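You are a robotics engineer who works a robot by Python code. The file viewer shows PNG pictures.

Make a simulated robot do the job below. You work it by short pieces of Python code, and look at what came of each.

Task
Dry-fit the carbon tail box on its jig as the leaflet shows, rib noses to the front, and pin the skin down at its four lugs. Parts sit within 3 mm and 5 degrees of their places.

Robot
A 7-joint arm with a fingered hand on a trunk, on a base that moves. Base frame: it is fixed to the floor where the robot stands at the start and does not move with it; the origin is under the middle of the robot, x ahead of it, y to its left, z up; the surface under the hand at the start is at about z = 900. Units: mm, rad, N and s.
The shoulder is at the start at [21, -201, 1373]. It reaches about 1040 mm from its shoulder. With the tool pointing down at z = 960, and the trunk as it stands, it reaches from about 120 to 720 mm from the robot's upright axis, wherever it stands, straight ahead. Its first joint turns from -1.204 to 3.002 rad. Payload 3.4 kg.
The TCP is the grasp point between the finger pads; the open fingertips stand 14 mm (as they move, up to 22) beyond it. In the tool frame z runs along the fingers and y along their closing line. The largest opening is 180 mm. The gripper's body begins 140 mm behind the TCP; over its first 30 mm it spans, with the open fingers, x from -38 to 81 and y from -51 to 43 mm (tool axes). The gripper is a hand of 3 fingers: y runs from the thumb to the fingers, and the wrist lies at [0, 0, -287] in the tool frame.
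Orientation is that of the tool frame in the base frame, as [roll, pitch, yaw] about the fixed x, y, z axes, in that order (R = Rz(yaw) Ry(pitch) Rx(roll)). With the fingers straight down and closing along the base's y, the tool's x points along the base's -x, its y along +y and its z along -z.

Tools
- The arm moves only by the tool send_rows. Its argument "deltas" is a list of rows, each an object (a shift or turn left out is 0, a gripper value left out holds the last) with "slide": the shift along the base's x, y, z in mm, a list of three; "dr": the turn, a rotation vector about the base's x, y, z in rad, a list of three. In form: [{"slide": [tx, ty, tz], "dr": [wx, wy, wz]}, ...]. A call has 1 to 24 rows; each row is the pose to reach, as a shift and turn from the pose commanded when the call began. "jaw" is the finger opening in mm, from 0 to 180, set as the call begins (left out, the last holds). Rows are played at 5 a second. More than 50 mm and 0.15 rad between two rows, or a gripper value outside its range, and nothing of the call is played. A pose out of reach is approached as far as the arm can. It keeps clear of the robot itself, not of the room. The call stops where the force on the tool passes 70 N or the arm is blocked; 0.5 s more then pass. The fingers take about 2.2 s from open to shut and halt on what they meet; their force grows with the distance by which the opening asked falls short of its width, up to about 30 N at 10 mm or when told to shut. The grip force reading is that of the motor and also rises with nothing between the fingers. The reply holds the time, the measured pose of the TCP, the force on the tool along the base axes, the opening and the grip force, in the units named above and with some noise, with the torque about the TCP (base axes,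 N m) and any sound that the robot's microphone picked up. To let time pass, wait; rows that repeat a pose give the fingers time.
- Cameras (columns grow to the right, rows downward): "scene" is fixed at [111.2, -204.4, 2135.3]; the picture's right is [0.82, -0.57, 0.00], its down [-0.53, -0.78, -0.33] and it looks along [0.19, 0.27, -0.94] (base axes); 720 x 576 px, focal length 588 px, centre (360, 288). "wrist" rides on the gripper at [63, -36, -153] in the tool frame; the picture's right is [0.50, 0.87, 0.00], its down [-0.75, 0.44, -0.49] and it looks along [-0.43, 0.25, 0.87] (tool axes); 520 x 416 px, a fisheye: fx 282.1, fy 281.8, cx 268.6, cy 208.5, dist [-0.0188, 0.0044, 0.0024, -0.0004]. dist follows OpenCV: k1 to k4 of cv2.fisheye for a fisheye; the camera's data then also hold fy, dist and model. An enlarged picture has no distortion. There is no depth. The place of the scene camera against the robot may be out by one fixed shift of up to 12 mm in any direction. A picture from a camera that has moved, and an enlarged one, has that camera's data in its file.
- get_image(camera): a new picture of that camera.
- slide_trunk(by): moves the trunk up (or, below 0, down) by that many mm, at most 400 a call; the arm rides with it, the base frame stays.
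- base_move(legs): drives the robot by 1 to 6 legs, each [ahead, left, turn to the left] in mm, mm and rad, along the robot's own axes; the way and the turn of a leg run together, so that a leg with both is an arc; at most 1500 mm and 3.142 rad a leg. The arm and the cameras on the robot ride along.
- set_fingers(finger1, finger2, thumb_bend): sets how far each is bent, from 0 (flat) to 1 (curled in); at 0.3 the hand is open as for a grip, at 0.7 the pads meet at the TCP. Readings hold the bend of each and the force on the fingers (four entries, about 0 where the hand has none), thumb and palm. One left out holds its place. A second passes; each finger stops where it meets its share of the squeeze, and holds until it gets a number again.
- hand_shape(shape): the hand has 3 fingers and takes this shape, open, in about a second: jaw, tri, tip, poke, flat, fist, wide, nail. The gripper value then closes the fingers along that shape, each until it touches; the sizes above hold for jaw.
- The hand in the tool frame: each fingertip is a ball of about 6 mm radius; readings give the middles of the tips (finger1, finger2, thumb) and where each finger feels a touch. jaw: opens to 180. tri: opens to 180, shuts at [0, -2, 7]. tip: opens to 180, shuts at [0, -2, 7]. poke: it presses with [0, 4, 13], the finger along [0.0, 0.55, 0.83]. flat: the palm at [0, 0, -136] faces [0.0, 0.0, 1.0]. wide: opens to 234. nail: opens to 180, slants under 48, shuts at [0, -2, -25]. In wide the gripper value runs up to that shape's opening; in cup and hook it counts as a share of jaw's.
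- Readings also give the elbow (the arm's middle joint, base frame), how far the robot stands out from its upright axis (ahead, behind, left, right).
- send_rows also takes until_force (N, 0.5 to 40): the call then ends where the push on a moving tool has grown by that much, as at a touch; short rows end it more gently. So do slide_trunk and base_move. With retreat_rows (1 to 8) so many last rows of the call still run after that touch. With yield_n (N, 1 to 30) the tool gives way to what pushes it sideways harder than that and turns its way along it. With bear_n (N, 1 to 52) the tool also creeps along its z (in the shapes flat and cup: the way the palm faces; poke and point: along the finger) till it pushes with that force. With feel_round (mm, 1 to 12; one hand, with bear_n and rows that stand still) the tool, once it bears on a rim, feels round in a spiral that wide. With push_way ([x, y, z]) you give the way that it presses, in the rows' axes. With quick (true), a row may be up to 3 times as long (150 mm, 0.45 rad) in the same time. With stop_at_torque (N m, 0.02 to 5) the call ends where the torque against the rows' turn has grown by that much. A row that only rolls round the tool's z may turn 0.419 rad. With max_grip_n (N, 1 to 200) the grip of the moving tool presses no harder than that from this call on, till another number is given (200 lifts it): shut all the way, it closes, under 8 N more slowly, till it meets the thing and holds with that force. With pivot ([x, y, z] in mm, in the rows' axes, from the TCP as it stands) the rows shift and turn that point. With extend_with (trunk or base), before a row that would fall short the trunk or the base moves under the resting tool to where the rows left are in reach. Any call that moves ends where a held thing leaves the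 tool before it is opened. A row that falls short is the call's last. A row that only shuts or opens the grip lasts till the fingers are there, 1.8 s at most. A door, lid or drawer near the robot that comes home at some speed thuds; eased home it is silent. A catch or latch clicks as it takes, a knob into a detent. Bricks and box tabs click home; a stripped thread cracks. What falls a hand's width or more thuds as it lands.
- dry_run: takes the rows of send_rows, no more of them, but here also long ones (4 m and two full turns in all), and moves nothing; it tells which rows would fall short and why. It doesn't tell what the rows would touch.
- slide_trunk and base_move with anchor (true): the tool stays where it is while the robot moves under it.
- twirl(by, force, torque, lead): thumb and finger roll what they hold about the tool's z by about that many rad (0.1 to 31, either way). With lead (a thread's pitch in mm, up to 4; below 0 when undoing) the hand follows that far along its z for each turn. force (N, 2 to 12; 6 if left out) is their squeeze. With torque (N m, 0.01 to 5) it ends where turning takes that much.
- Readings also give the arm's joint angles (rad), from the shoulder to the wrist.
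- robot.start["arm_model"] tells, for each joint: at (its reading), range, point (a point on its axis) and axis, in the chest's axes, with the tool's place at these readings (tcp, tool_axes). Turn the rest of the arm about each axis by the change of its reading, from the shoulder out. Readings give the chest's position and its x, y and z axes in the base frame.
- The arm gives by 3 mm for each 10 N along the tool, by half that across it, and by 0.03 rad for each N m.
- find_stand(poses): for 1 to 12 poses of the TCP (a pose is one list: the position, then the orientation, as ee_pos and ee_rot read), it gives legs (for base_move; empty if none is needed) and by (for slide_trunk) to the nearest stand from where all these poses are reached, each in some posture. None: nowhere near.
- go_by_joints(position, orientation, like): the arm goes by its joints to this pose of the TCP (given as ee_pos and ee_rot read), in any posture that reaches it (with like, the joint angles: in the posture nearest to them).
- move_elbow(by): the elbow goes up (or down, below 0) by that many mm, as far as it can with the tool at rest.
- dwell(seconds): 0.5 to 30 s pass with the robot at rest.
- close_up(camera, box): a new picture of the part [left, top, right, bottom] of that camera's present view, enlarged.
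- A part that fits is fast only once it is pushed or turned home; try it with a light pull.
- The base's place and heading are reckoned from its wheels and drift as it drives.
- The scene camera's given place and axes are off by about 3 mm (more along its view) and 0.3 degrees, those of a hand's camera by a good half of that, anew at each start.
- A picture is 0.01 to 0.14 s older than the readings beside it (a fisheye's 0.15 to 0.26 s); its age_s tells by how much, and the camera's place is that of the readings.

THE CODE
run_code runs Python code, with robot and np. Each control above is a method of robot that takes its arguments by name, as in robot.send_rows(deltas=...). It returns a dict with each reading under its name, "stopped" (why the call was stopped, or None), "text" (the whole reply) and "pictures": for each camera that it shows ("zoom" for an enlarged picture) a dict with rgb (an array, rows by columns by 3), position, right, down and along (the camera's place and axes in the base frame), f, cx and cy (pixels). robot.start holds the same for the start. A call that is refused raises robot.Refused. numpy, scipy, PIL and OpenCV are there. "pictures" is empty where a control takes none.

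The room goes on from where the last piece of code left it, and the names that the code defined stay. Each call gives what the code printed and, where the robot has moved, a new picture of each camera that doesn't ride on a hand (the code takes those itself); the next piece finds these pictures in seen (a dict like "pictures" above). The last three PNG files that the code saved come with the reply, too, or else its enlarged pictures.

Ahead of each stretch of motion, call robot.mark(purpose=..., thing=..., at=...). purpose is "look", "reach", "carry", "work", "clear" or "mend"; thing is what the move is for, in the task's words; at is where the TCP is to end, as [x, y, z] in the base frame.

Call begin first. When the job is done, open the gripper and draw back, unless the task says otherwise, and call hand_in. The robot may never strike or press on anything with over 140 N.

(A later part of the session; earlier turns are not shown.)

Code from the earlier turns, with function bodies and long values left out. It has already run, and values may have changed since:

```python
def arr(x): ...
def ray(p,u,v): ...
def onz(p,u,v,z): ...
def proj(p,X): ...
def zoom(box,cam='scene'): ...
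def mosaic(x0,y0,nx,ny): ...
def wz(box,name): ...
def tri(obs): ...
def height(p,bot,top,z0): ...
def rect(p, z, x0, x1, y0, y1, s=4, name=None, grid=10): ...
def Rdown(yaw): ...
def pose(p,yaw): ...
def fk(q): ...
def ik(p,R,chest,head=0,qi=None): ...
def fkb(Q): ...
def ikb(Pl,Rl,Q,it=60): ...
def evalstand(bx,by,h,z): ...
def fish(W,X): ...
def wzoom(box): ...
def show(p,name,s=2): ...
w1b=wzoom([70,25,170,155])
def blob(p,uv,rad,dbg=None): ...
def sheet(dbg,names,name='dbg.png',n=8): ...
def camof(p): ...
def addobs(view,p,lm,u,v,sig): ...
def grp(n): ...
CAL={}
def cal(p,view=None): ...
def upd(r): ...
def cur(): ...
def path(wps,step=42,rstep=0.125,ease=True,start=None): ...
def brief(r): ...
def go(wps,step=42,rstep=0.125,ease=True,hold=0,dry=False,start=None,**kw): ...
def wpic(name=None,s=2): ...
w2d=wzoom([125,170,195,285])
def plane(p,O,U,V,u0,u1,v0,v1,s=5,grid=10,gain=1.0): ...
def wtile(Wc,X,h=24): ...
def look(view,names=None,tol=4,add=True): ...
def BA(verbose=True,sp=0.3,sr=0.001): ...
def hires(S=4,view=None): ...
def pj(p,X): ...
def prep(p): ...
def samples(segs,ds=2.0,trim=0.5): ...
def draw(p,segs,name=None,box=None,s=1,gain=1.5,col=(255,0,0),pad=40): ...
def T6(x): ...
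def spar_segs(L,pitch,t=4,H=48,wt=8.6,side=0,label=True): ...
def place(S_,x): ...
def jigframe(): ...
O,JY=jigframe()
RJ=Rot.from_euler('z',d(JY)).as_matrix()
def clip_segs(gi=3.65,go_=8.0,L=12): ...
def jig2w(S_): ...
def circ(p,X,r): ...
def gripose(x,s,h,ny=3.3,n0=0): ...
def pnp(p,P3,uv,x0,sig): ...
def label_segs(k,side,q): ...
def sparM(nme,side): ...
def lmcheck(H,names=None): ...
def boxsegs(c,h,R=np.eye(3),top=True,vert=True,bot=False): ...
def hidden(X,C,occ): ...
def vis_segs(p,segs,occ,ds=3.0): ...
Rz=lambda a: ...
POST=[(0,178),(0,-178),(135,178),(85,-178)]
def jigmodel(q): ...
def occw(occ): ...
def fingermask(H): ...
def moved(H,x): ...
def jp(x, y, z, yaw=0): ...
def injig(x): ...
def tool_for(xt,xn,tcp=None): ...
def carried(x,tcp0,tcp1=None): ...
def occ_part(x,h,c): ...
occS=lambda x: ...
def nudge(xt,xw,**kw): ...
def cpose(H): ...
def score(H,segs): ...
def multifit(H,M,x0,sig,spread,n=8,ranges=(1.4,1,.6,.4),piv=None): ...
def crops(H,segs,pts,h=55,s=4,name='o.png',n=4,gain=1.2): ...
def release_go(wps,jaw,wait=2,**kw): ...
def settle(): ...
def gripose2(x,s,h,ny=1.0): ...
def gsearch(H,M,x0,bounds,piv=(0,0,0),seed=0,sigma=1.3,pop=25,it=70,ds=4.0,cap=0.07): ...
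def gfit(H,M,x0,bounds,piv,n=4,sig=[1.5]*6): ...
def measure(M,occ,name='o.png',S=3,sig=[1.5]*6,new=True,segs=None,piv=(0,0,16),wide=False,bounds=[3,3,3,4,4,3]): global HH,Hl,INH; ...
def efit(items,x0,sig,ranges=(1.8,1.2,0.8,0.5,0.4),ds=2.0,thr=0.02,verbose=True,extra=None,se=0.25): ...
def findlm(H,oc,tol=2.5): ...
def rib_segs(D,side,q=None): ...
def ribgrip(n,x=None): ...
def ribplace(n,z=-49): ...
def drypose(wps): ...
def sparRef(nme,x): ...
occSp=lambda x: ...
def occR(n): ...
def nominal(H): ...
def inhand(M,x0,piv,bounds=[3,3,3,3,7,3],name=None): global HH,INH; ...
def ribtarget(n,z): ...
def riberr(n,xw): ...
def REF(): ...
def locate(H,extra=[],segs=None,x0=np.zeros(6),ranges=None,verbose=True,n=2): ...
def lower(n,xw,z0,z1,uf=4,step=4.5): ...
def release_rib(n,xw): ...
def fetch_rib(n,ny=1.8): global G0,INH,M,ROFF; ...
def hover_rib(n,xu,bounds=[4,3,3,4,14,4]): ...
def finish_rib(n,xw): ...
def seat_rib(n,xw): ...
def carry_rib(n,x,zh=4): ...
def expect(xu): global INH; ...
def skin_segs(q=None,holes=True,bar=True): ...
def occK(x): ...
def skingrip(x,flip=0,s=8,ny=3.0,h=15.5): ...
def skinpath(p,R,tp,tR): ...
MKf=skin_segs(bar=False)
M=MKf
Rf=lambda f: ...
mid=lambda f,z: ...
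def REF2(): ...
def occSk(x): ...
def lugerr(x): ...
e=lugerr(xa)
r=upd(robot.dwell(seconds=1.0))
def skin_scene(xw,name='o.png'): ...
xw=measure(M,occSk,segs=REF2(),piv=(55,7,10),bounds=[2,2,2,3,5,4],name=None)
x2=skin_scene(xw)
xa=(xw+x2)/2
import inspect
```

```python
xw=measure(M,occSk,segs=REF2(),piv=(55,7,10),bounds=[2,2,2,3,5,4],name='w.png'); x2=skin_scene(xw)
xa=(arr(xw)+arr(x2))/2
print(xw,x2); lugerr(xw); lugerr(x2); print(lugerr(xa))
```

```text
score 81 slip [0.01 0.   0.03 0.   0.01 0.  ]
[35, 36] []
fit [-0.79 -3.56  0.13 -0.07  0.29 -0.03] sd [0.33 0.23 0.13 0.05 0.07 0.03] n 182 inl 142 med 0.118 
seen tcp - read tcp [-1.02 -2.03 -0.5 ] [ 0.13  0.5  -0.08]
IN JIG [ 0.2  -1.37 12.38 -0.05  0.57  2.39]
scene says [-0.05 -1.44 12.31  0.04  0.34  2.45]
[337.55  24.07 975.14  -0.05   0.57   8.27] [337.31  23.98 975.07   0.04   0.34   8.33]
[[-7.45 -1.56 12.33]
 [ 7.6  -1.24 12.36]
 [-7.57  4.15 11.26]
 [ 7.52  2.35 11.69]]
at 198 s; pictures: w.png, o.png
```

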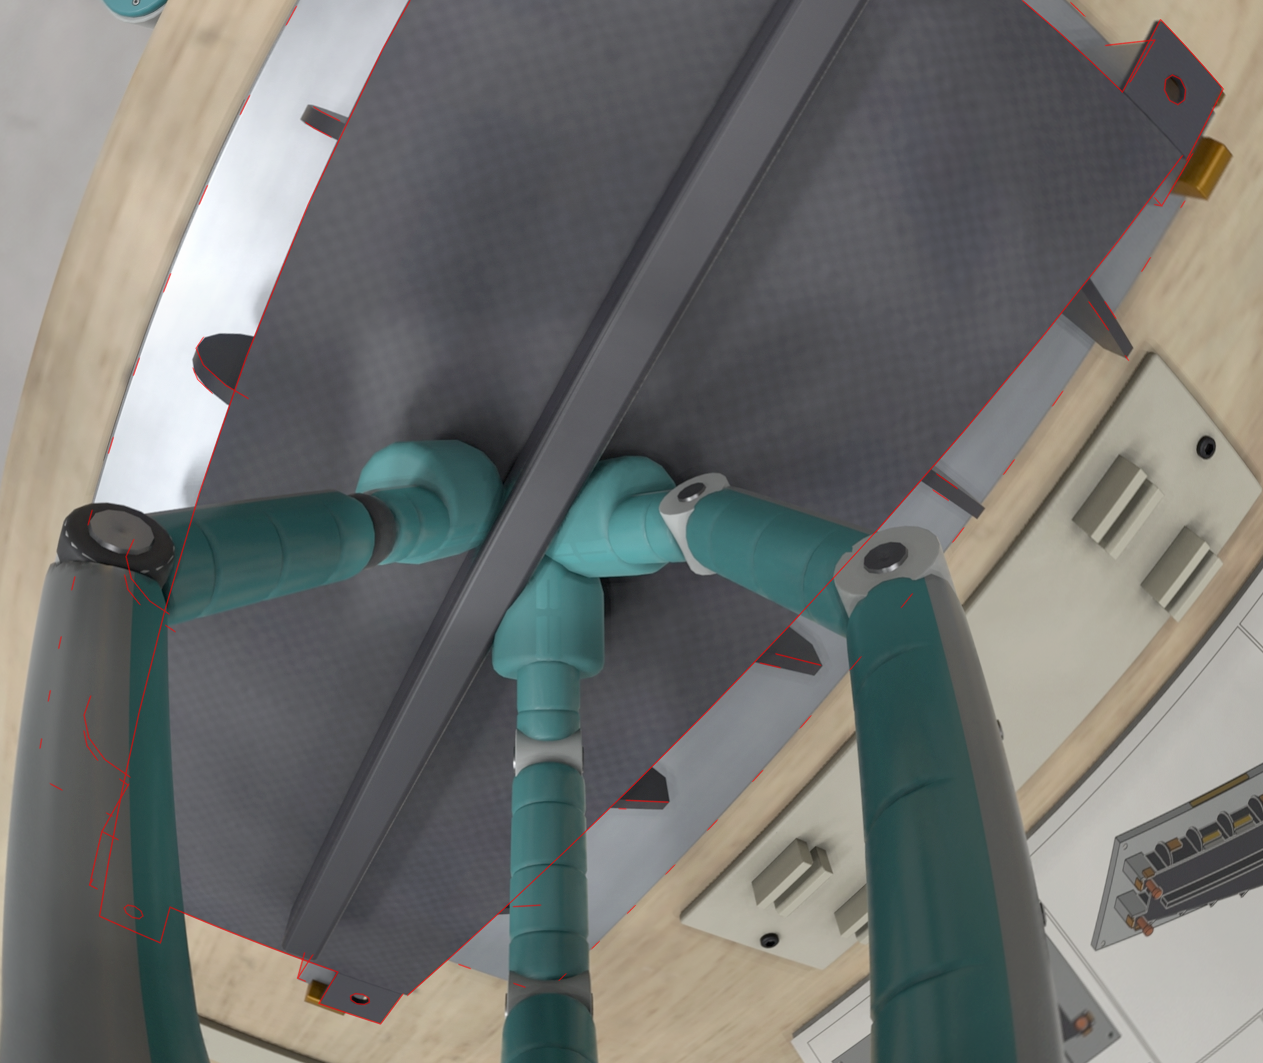

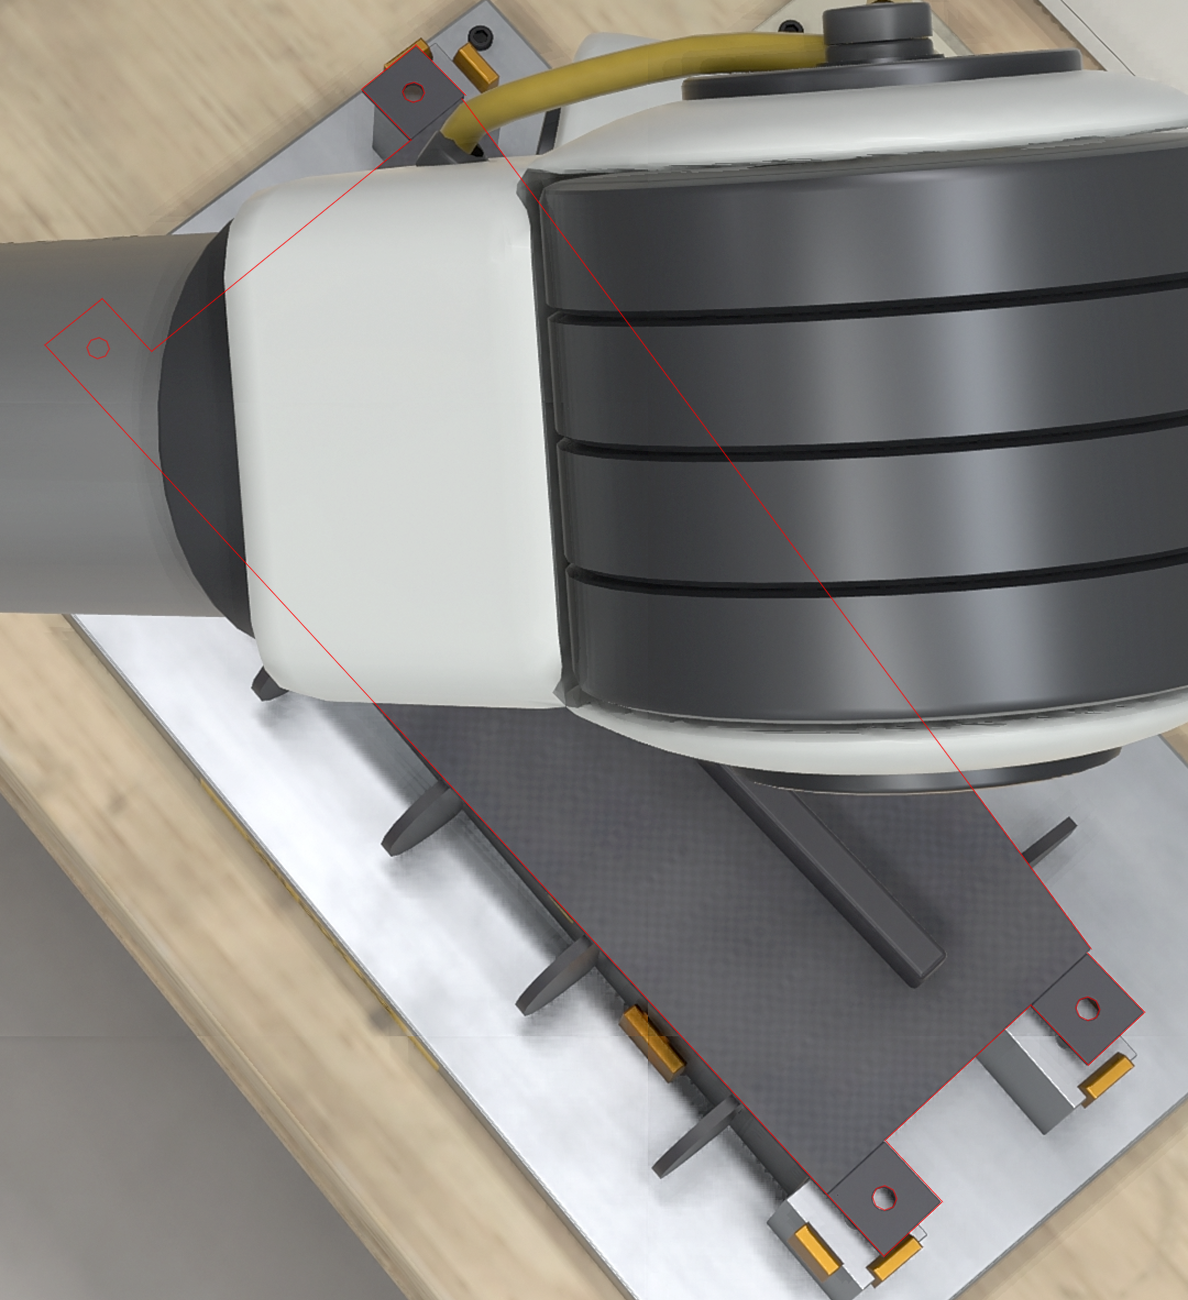

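```python
xt=jp(0.1,0.05,13.8,0)
pt,Rt=tool_for(xt,xa)
print(pt,cur()[0])
robot.mark(purpose='carry',thing='skin',at=[float(v) for v in pt])
r=nudge(xt,xa,step=3,rstep=.02)
settle()
xw=measure(M,occSk,segs=REF2(),piv=(55,7,10),bounds=[2,2,2,3,5,4],name='w.png'); x2=skin_scene(xw)
xa=(arr(xw)+arr(x2))/2
print(lugerr(xa))
```

```text
[398.02  42.48 993.05] [397.5  43.6 991.1]
delta [ 0.52 -1.12  1.95]
t 199.1 pos [399.6  43.3 993.2] yaw 272.93 z-axis*1e3 [  0.74 -25.99] F [-0.7, -0.8, -3.7] M [0.02, -0.04, 0.0] open 15.4 grip 16.0 stopped None
    finger forces: [18.0, 0.0, 0.0, 0.1, 17.0, 0.0]
    fingertips: [[3.6, 2.9, 5.9], [-3.8, 4.4, 3.7], [-0.2, -15.6, 5.1]]
    touch: [[2.1, 1.4, 5.8], -, [-0.8, -13.1, 6.6]]
    joint angles: [0.503, 2.414, -1.693, 2.211, -1.293, 0.457, -2.433]
    joints allow a turn about the tool's z of: [6.283, -0.524]
t 199.6 pos [399.9  43.2 992.8] yaw 272.77 z-axis*1e3 [  3.79 -24.84] F [-0.5, 0.9, -4.3] M [0.01, -0.04, 0.03] open 15.4 grip 15.6 stopped None
    mean force: [-0.12, 0.08, -3.26]
    finger forces: [18.1, 0.0, 0.1, 0.1, 17.0, 0.1]
    fingertips: [[3.6, 2.9, 5.9], [-3.8, 4.4, 3.7], [-0.2, -15.6, 5.1]]
    touch: [[2.9, 0.4, 6.4], -, [0.4, -12.9, 6.3]]
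    joint angles: [0.503, 2.412, -1.693, 2.21, -1.292, 0.456, -2.431]
score 81 slip [ 0.07  0.18 -0.16 -0.12 -0.14 -0.17]
[30, 29] []
fit [ 0.53 -2.51 -1.31 -0.09  0.5  -0.1 ] sd [0.38 0.29 0.14 0.07 0.08 0.03] n 134 inl 103 med 0.087 
seen tcp - read tcp [-1.99 -3.04  0.2 ] [ 0.09  0.62 -0.03]
IN JIG [ 1.16 -0.05 14.47 -0.3   0.27 -0.35]
scene says [ 0.59 -0.19 14.54 -0.26  0.1  -0.34]
[[ 1.95 -0.13 13.64]
 [-0.2  -0.12 15.37]
 [ 1.95 -0.95 13.2 ]
 [-0.2  -0.63 15.09]]
at 200 s; pictures: scene, w.png, o.png
```

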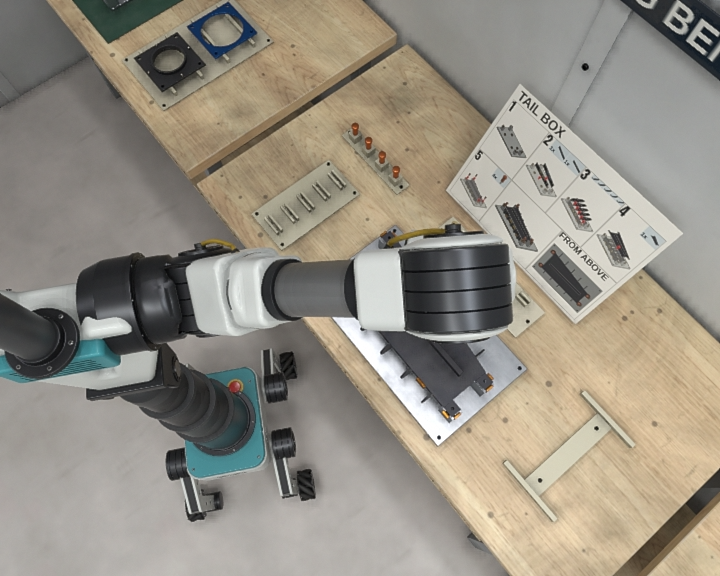

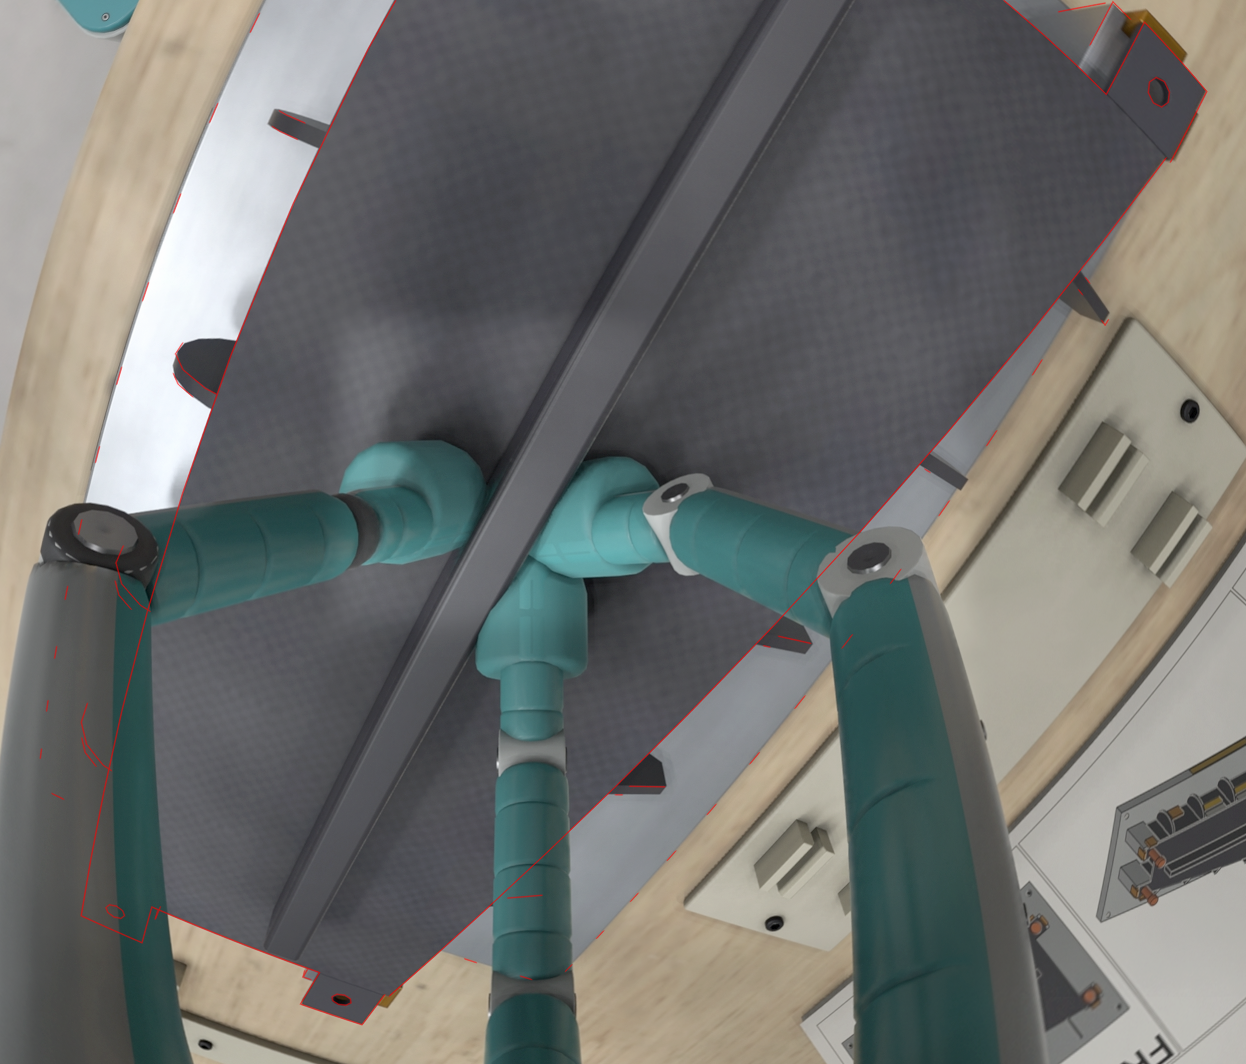

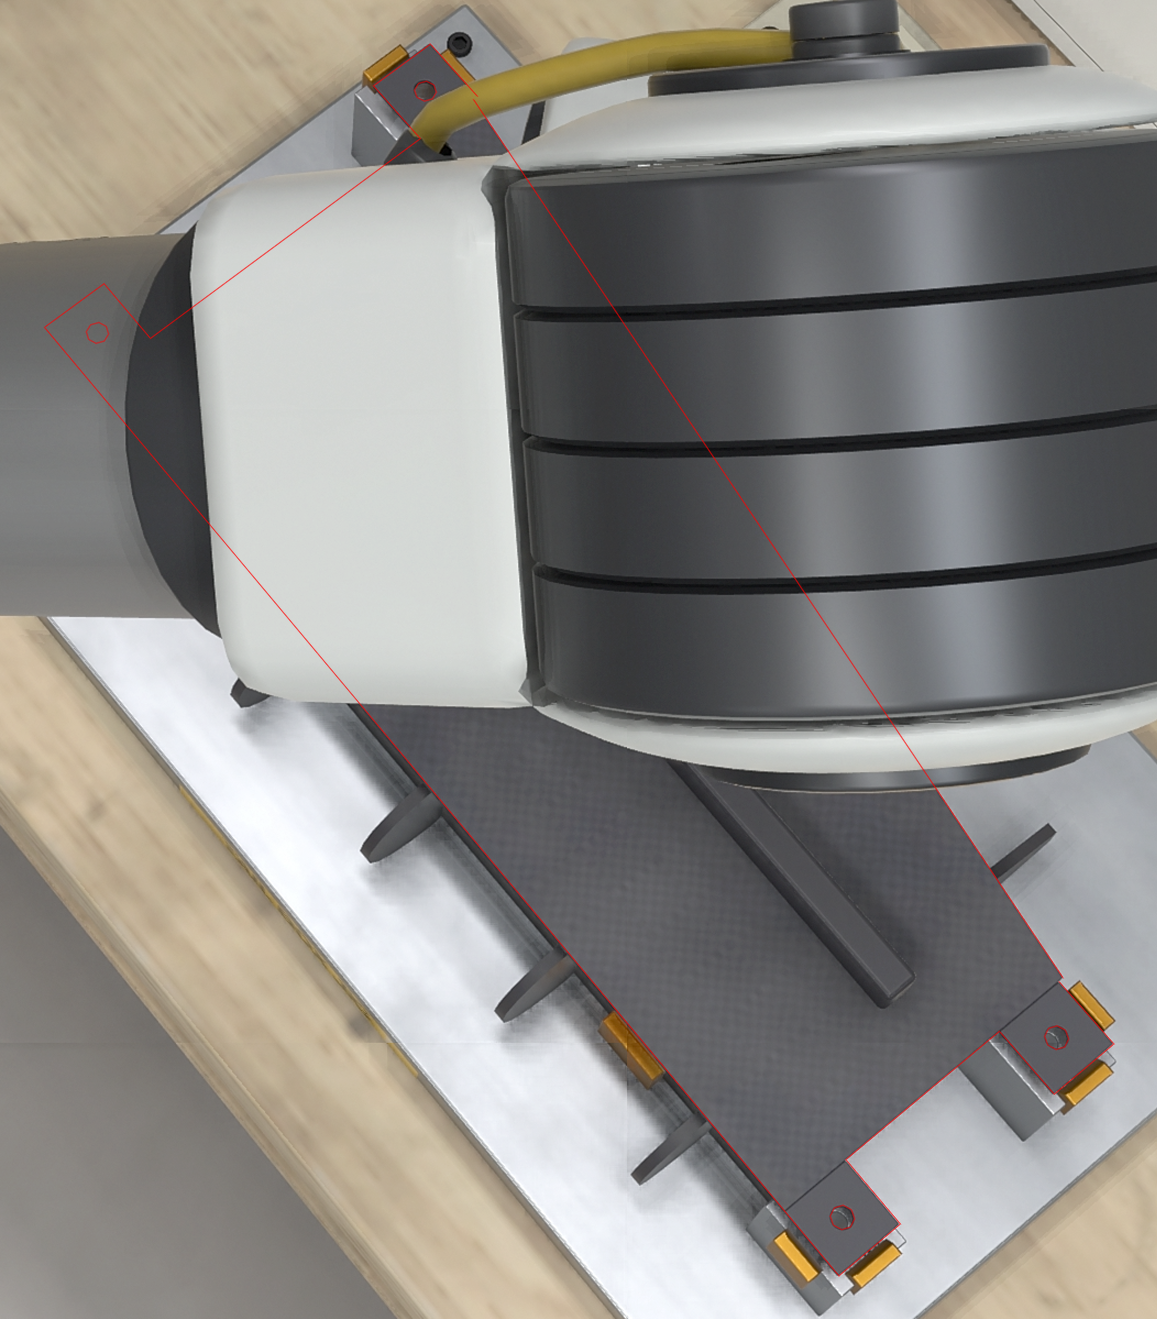

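```python
x1_=jp(0.3,0.1,12.0,-0.1); x2_=jp(0.2,0.1,-0.3,-0.05)
w1=tool_for(x1_,xa); w2=tool_for(x2_,xa)
print(w1[0],w2[0])
robot.mark(purpose='carry',thing='skin',at=[float(v) for v in w2[0]])
r=go([w1,w2],step=2.2,rstep=.01,until_force=7)
settle()
xw=measure(M,occSk,segs=REF2(),piv=(55,7,10),bounds=[3,3,4,3,5,4],name='w.png'); x2=skin_scene(xw)
xa=(arr(xw)+arr(x2))/2
print(lugerr(xa))
```

```text
[399.18  43.55 990.56] [399.07  43.59 978.26]
t 202.3 pos [397.2  42.5 982.1] yaw 272.78 z-axis*1e3 [ 13.64 -21.36] F [-0.3, 0.8, 0.9] M [0.06, 0.03, 0.05] open 15.8 grip 16.0 stopped stopped in row 9: the force on the tool changed by as much as was asked; the commanded pose now lies on the row's line, as far along as the tool got
    finger forces: [18.7, 0.0, 0.0, 0.0, 17.1, 0.1]
    fingertips: [[3.6, 2.9, 5.9], [-3.8, 4.4, 3.7], [-0.2, -15.6, 5.1]]
    touch: [[1.4, 0.1, 6.2], -, [0.5, -11.8, 5.1]]
    joint angles: [0.483, 2.381, -1.703, 2.206, -1.335, 0.412, -2.386]
    joints allow a turn about the tool's z of: [6.283, -0.698]
    stopped in row 9: the force on the tool changed by as much as was asked; the commanded pose now lies on the row's line, as far along as the tool got
t 202.8 pos [397.4  42.5 982.2] yaw 272.78 z-axis*1e3 [ 13.64 -21.36] F [-0.2, 2.1, 0.8] M [0.0, -0.02, -0.01] open 15.8 grip 15.8 stopped None
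    mean force: [-0.67, 0.92, 0.27]
    finger forces: [18.6, 0.0, 0.0, 0.0, 17.0, 0.0]
    fingertips: [[3.6, 2.9, 5.9], [-3.8, 4.4, 3.7], [-0.2, -15.6, 5.1]]
    touch: [[2.1, 1.9, 5.9], -, [0.1, -12.8, 6.0]]
    joint angles: [0.483, 2.381, -1.703, 2.204, -1.335, 0.412, -2.386]
scores [81, 81]
fit [337.73  27.68 966.77  -0.08   0.04   5.75] sd [0.05 0.13 0.21 0.03 0.13 0.02] n 335 inl 316 med 0.04 
score 81 slip [-0.07 -0.11  1.02  0.06  0.78  0.18]
[45, 45] ['sP2', 'sP3']
fit [-2.35 -3.53 -1.08  0.22 -0.26  0.16] sd [0.16 0.19 0.13 0.04 0.04 0.02] n 211 inl 109 med 0.244 [-0.02  0.07  0.14 -0.04]
seen tcp - read tcp [-1.85 -2.89 -0.73] [ 0.36 -0.07  0.16]
IN JIG [-0.92 -0.57  2.54  0.11 -0.25  0.03]
scene says [-0.61 -0.08  2.52 -0.05 -0.76 -0.07]
[[-0.71 -0.32  2.63]
 [-0.82 -0.32  2.44]
 [-0.72 -0.37  3.82]
 [-0.82 -0.35  3.18]]
at 203 s; pictures: scene, w.png, o.png
```

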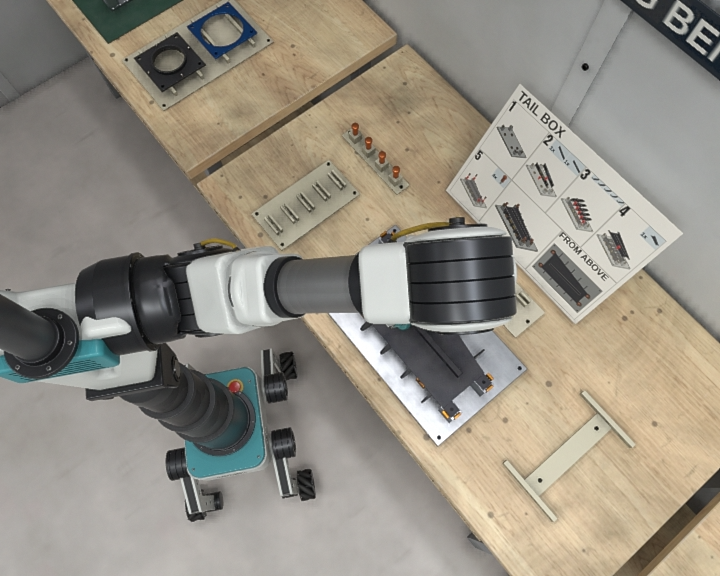

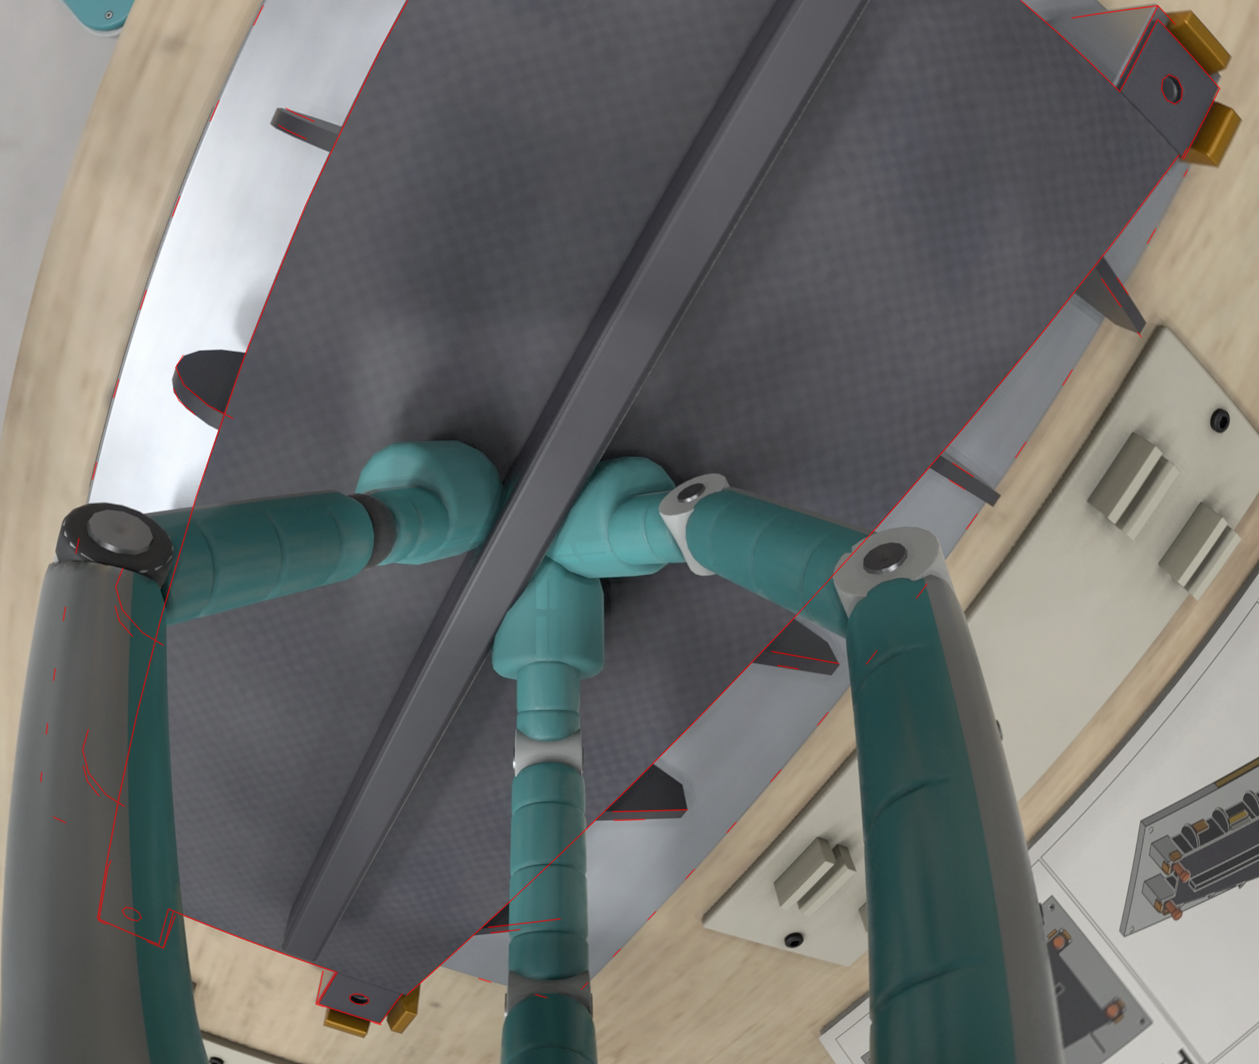

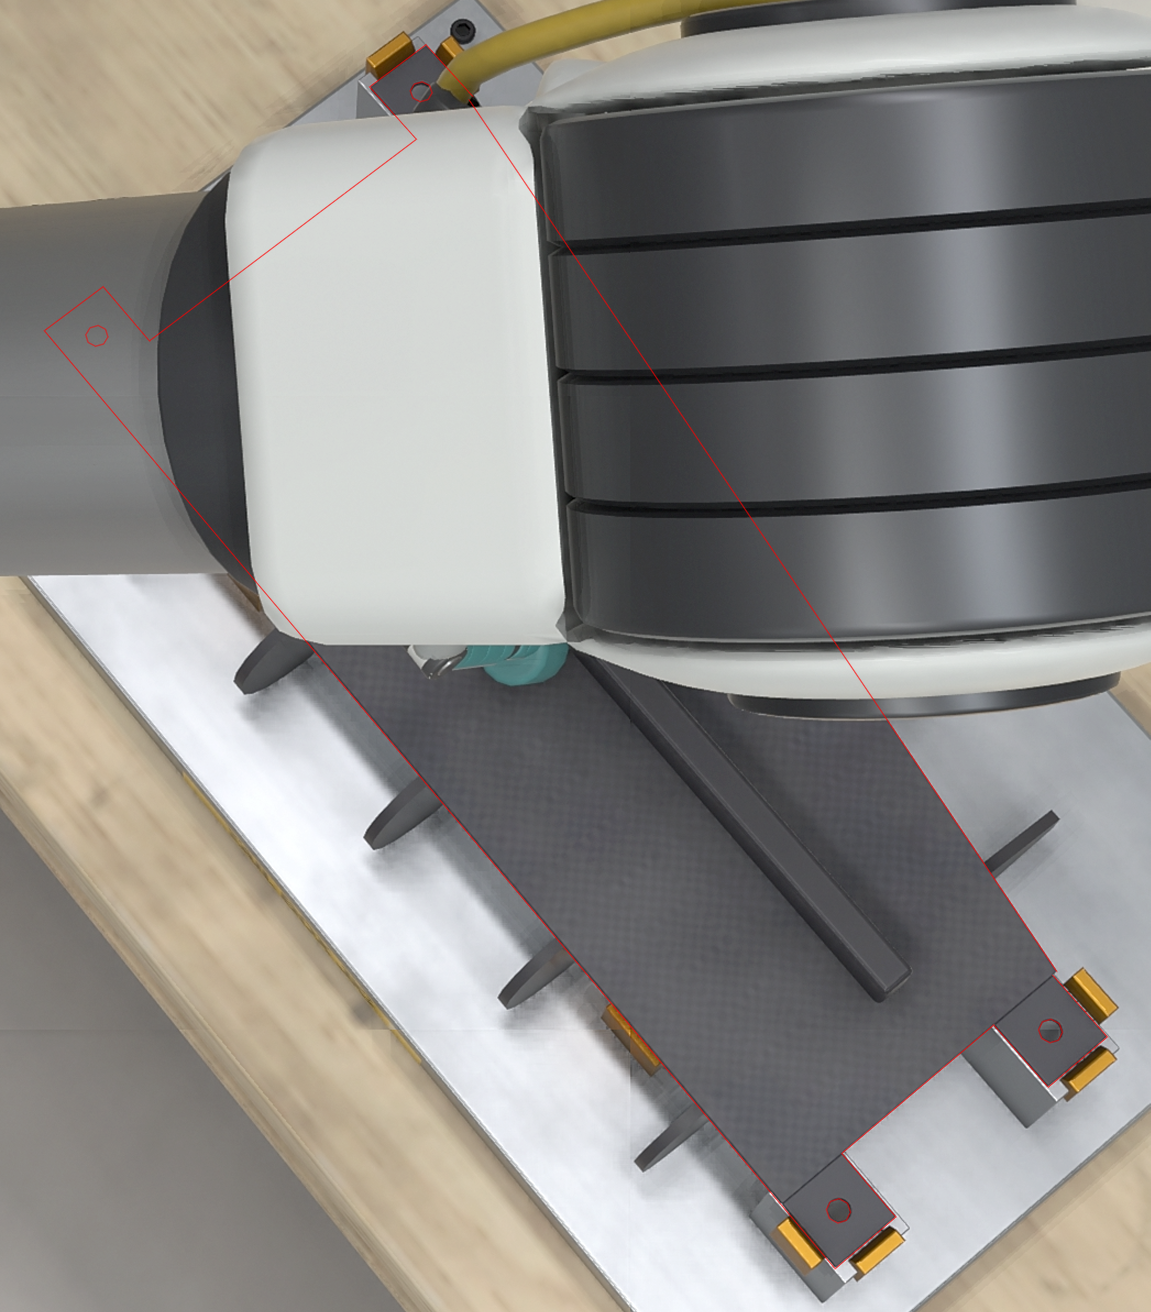

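```python
p=zoom([335,112,425,200]) if False else None
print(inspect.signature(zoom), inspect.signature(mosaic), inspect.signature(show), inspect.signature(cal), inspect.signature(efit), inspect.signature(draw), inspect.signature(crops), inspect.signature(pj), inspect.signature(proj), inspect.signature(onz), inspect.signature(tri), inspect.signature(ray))
r=robot.close_up(camera='scene',box=[320,110,440,206]); PZ=r['pictures']['zoom']
from PIL import Image
Image.fromarray(PZ['rgb']).resize((1440,1152),Image.LANCZOS).save('a.png')
r=robot.close_up(camera='scene',box=[455,160,515,208]); 
Image.fromarray(r['pictures']['zoom']['rgb']).resize((1440,1152),Image.LANCZOS).save('b.png')
print(PZ.keys())
```

```text
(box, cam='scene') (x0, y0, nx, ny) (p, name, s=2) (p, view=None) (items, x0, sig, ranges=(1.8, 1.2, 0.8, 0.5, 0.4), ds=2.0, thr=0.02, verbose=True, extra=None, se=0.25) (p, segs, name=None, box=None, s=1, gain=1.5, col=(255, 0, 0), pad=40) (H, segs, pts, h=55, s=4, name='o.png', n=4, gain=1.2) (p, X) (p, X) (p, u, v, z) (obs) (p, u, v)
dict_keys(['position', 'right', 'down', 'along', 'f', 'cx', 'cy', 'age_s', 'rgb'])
at 203 s; pictures: a.png, b.png
```

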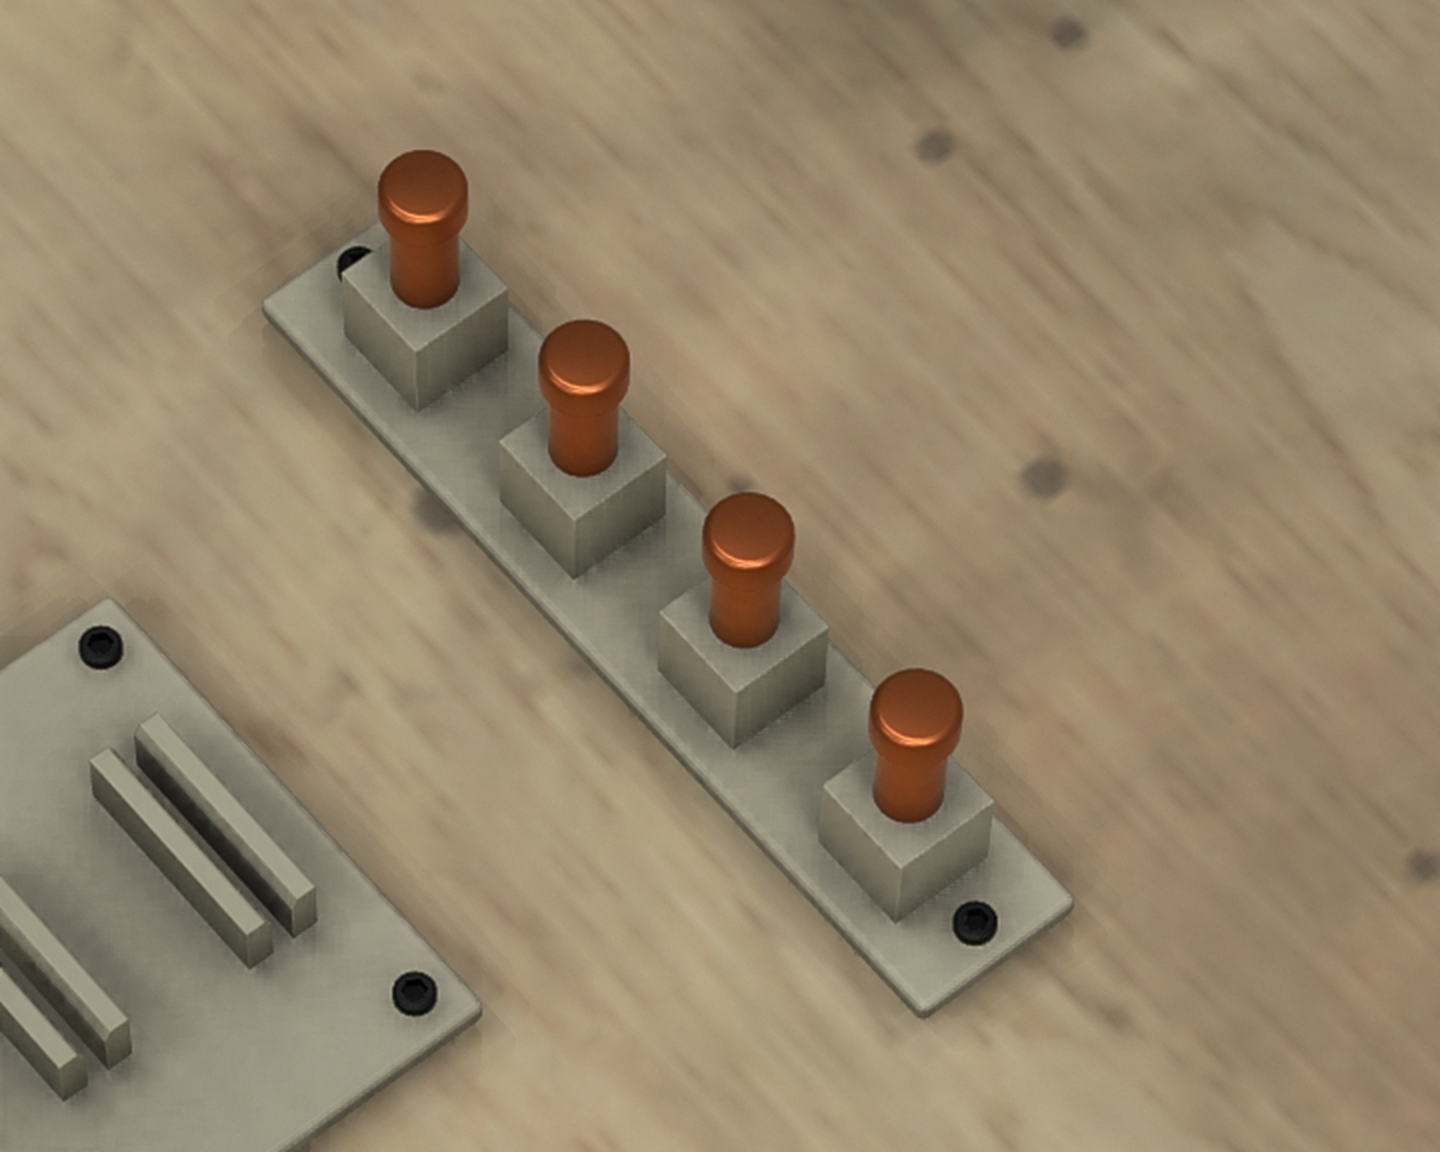

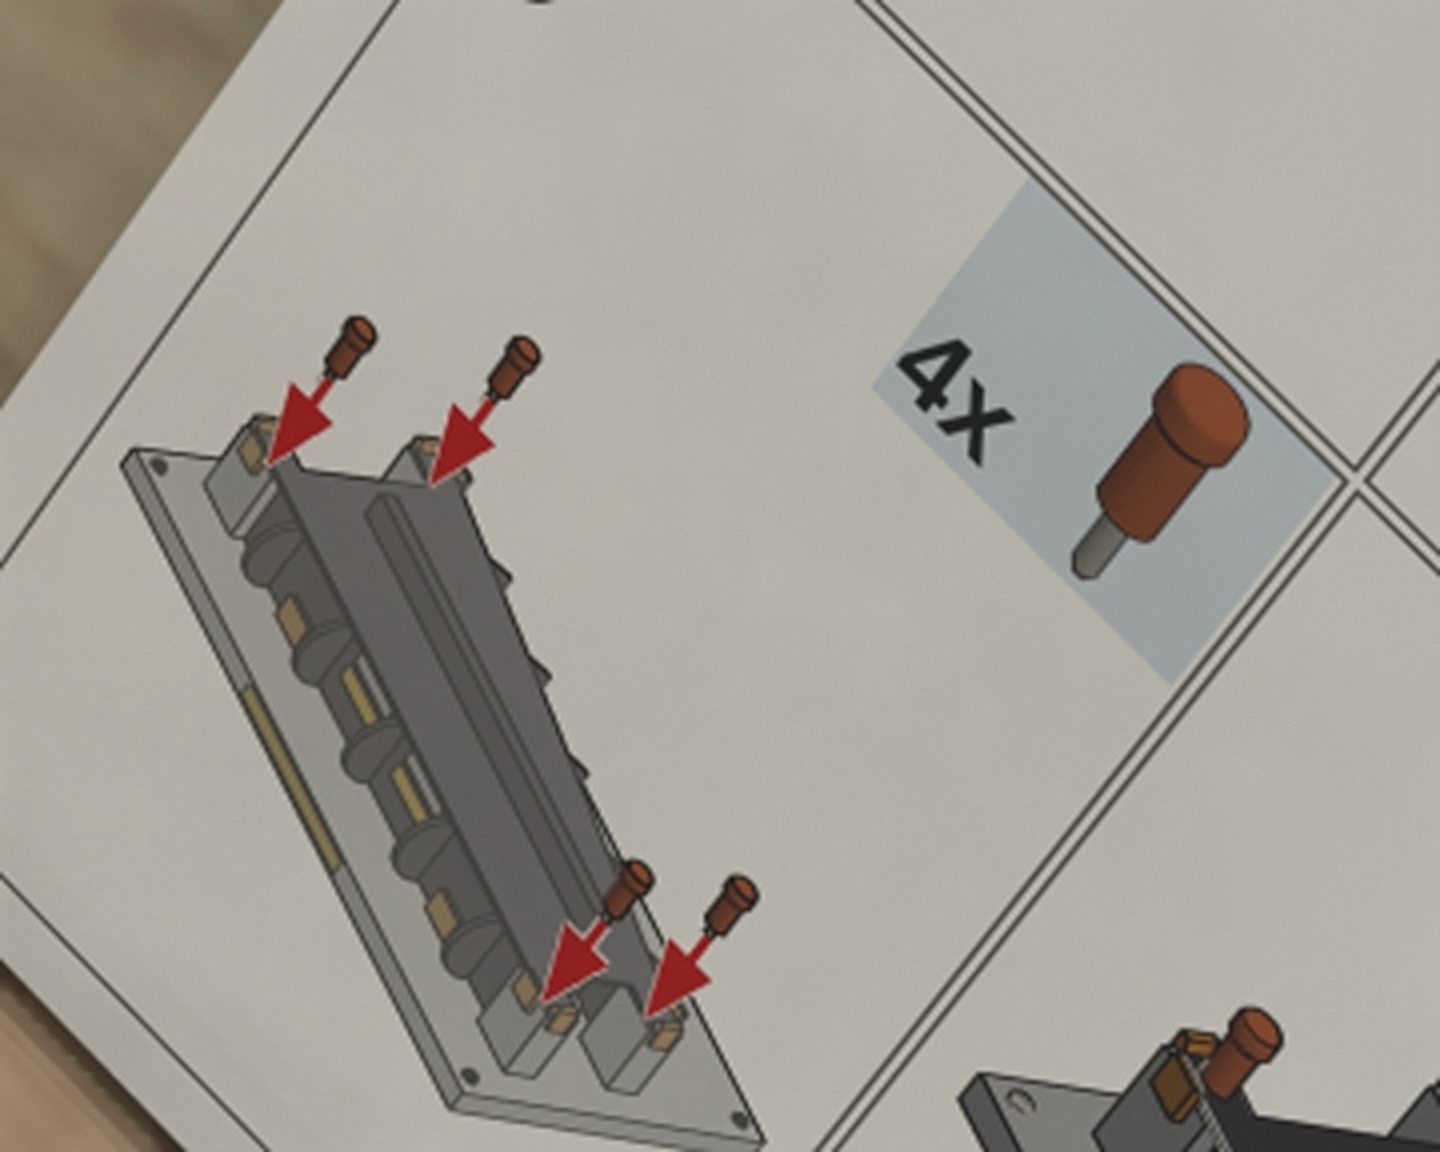

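```python
PS=cal(PZ)
def J(X): return RJ.T@(X-O)
for n,uv in dict(a=(263,303),b=(1073,903),c=(922,1012),bb=(897,920),bl=(819,837),bb4=(418,409),bl4=(344,331)).items():
    print(n,J(onz(PS,uv[0]/2,uv[1]/2,902.0)))
X=onz(PS,897/2,920/2,902.)
for z in (920,922,924,926,928): print(z,2*pj(PS,np.r_[X[:2],z]))
for n,uv in dict(l=(823,786),f=(901,867),r=(993,800),l4=(341,263),f4=(417,343),r4=(507,290)).items():
    print(n,J(onz(PS,uv[0]/2,uv[1]/2,924.0)))
show(w1b,'a.png',2) if 'dist' in w1b else None
show(w2d,'b.png',2)
```

```text
a [246.23 484.95 -60.76]
b [284.47 275.95 -60.76]
c [245.84 276.15 -60.76]
bb [255.13 294.84 -60.76]
bl [255.09 318.76 -60.76]
bb4 [255.04 445.48 -60.76]
bl4 [254.89 469.35 -60.76]
920 [901.67 873.74]
922 [902.2  868.53]
924 [902.73 863.31]
926 [903.26 858.07]
928 [903.79 852.81]
l [254.06 317.68 -38.76]
f [254.35 294.43 -38.76]
r [277.74 294.51 -38.76]
l4 [255.48 470.24 -38.76]
f4 [255.61 446.03 -38.76]
r4 [277.33 444.36 -38.76]
at 203 s; pictures: b.png
```

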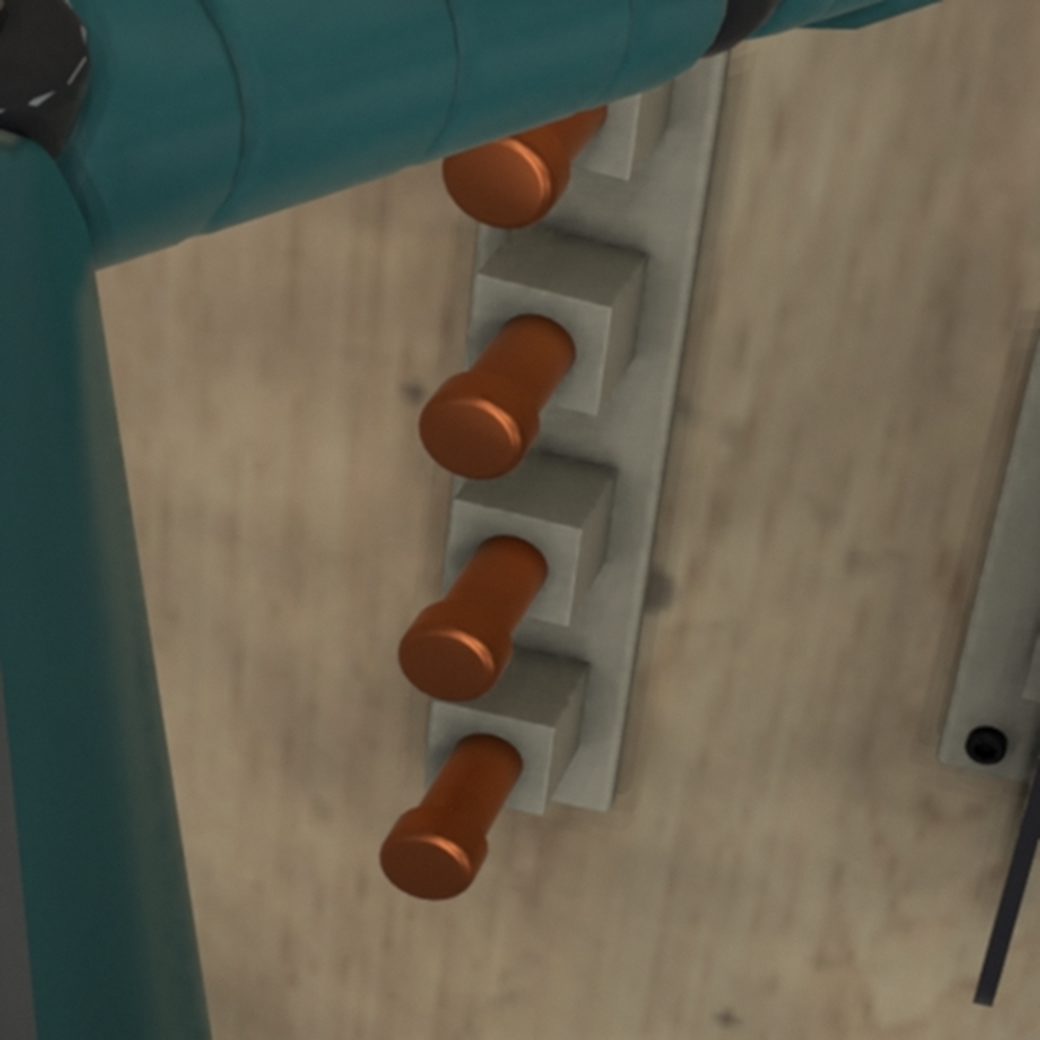

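```python
def pin_segs(C,x,g,shank=False,parts='btcs'):
    # origin: underside of the body; g=(rb,rc,hb,ht,fil,rs,ls)
    rb,rc,hb,ht,fil=g[:5]; p,R=T6(x); c=R.T@(arr(C)-p); a0=np.arctan2(c[1],c[0]); Dh=np.hypot(c[0],c[1]); S_=[]
    P=lambda r,a,z:np.array([r*np.cos(a0+a),r*np.sin(a0+a),z])
    def arc(r,z,a,b,n=10):
        t=np.linspace(a,b,n+1)
        for i in range(n): S_.append([P(r*1.004,t[i],z),P(r*1.004,t[i+1],z)])
    tb=np.arccos(min(rb/Dh,.99)); tc=np.arccos(min(rc/Dh,.99))
    if 'b' in parts:
        for s in (-1,1): S_.append([P(rb,s*tb,0.5),P(rb,s*tb,hb*0.45)])
        arc(rb,0,-tb*.95,tb*.95)
    if 'c' in parts:
        for s in (-1,1): S_.append([P(rc,s*tc,hb+.5),P(rc,s*tc,ht-fil)])
    if 't' in parts:
        t=np.linspace(tc,2*np.pi-tc,13); pts=[]
        for a in t:   # silhouette on the fillet
            e=P(1,a,0); q=e*(rc-fil)+[0,0,ht-fil]; v=c-q; ph=np.arctan2(-(v@e),v[2]) if True else 0
            pts.append(q+fil*(e*np.cos(ph)+np.array([0,0,1.])*np.sin(ph)))
        for i in range(12): S_.append([pts[i],pts[i+1]])
    return arr(S_)@R.T+p
def rack_segs(x):
    cx,cy,yw,hw,hl,zb,hbk,pit=x[:8]; R=RJ@Rz(np.radians(yw)) if abs(Rz(1.0)[0,0]-np.cos(1.0))<1e-6 else RJ@Rz(yw); c=O+RJ@[cx,cy,0]; S_=[boxsegs(np.r_[c[:2],900.],[hw,hl,2],R,vert=False)]; oc=[]; ps=[]
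    for i in range(4):
        q=c+R@[0,(i-1.5)*pit,0]; S_.append(boxsegs(np.r_[q[:2],(zb+902)/2],[hbk,hbk,(zb-902)/2],R,bot=True)); oc.append((np.r_[q[:2],(zb+902)/2],R,arr([hbk,hbk,(zb-902)/2])))
        oc.append((np.r_[q[:2],zb+17],R,arr([8,8,17]))); ps.append(np.r_[q[:2],zb])
    return np.concatenate(S_),oc,ps
x0=arr([265.8,381.3,0,20,105,922.5,12,50, 6.5,8.5,26,35,1.5])
S0,oc0,ps=rack_segs(x0)
V2=cal(w2d,'V2') if 'V2' in CAL['views'] else None
def mk(p):
    vs=vis_segs(p,S0,oc0)
    def fn(x):
        S_,oc,ps=rack_segs(x); return np.concatenate([vs(S_)]+[pin_segs(p['position'],np.r_[q,0,0,0],x[8:]) for q in ps])
    return fn
fS=mk(PS)
xr=efit([(PS,fS)],x0,[2,2,.5,1,1,2,1,.3,1,1,2,3,.5],ranges=(2.5,1.8,1.2,.8,.6))
draw(PS,fS(xr),'a.png',s=3,gain=1.2)
draw(V2,mk(V2)(xr),'b.png',s=2,gain=1.4)
```

```text
fit [266.11 381.4    0.    20.5  105.71 923.38  11.88  50.15   6.62   8.8   26.    32.31   1.5 ] sd [0.03 0.04 0.01 0.04 0.07 0.09 0.02 0.02 0.03 0.04 2.   0.33 0.45] n 822 inl 738 med 0.053
at 203 s; pictures: a.png, b.png
```

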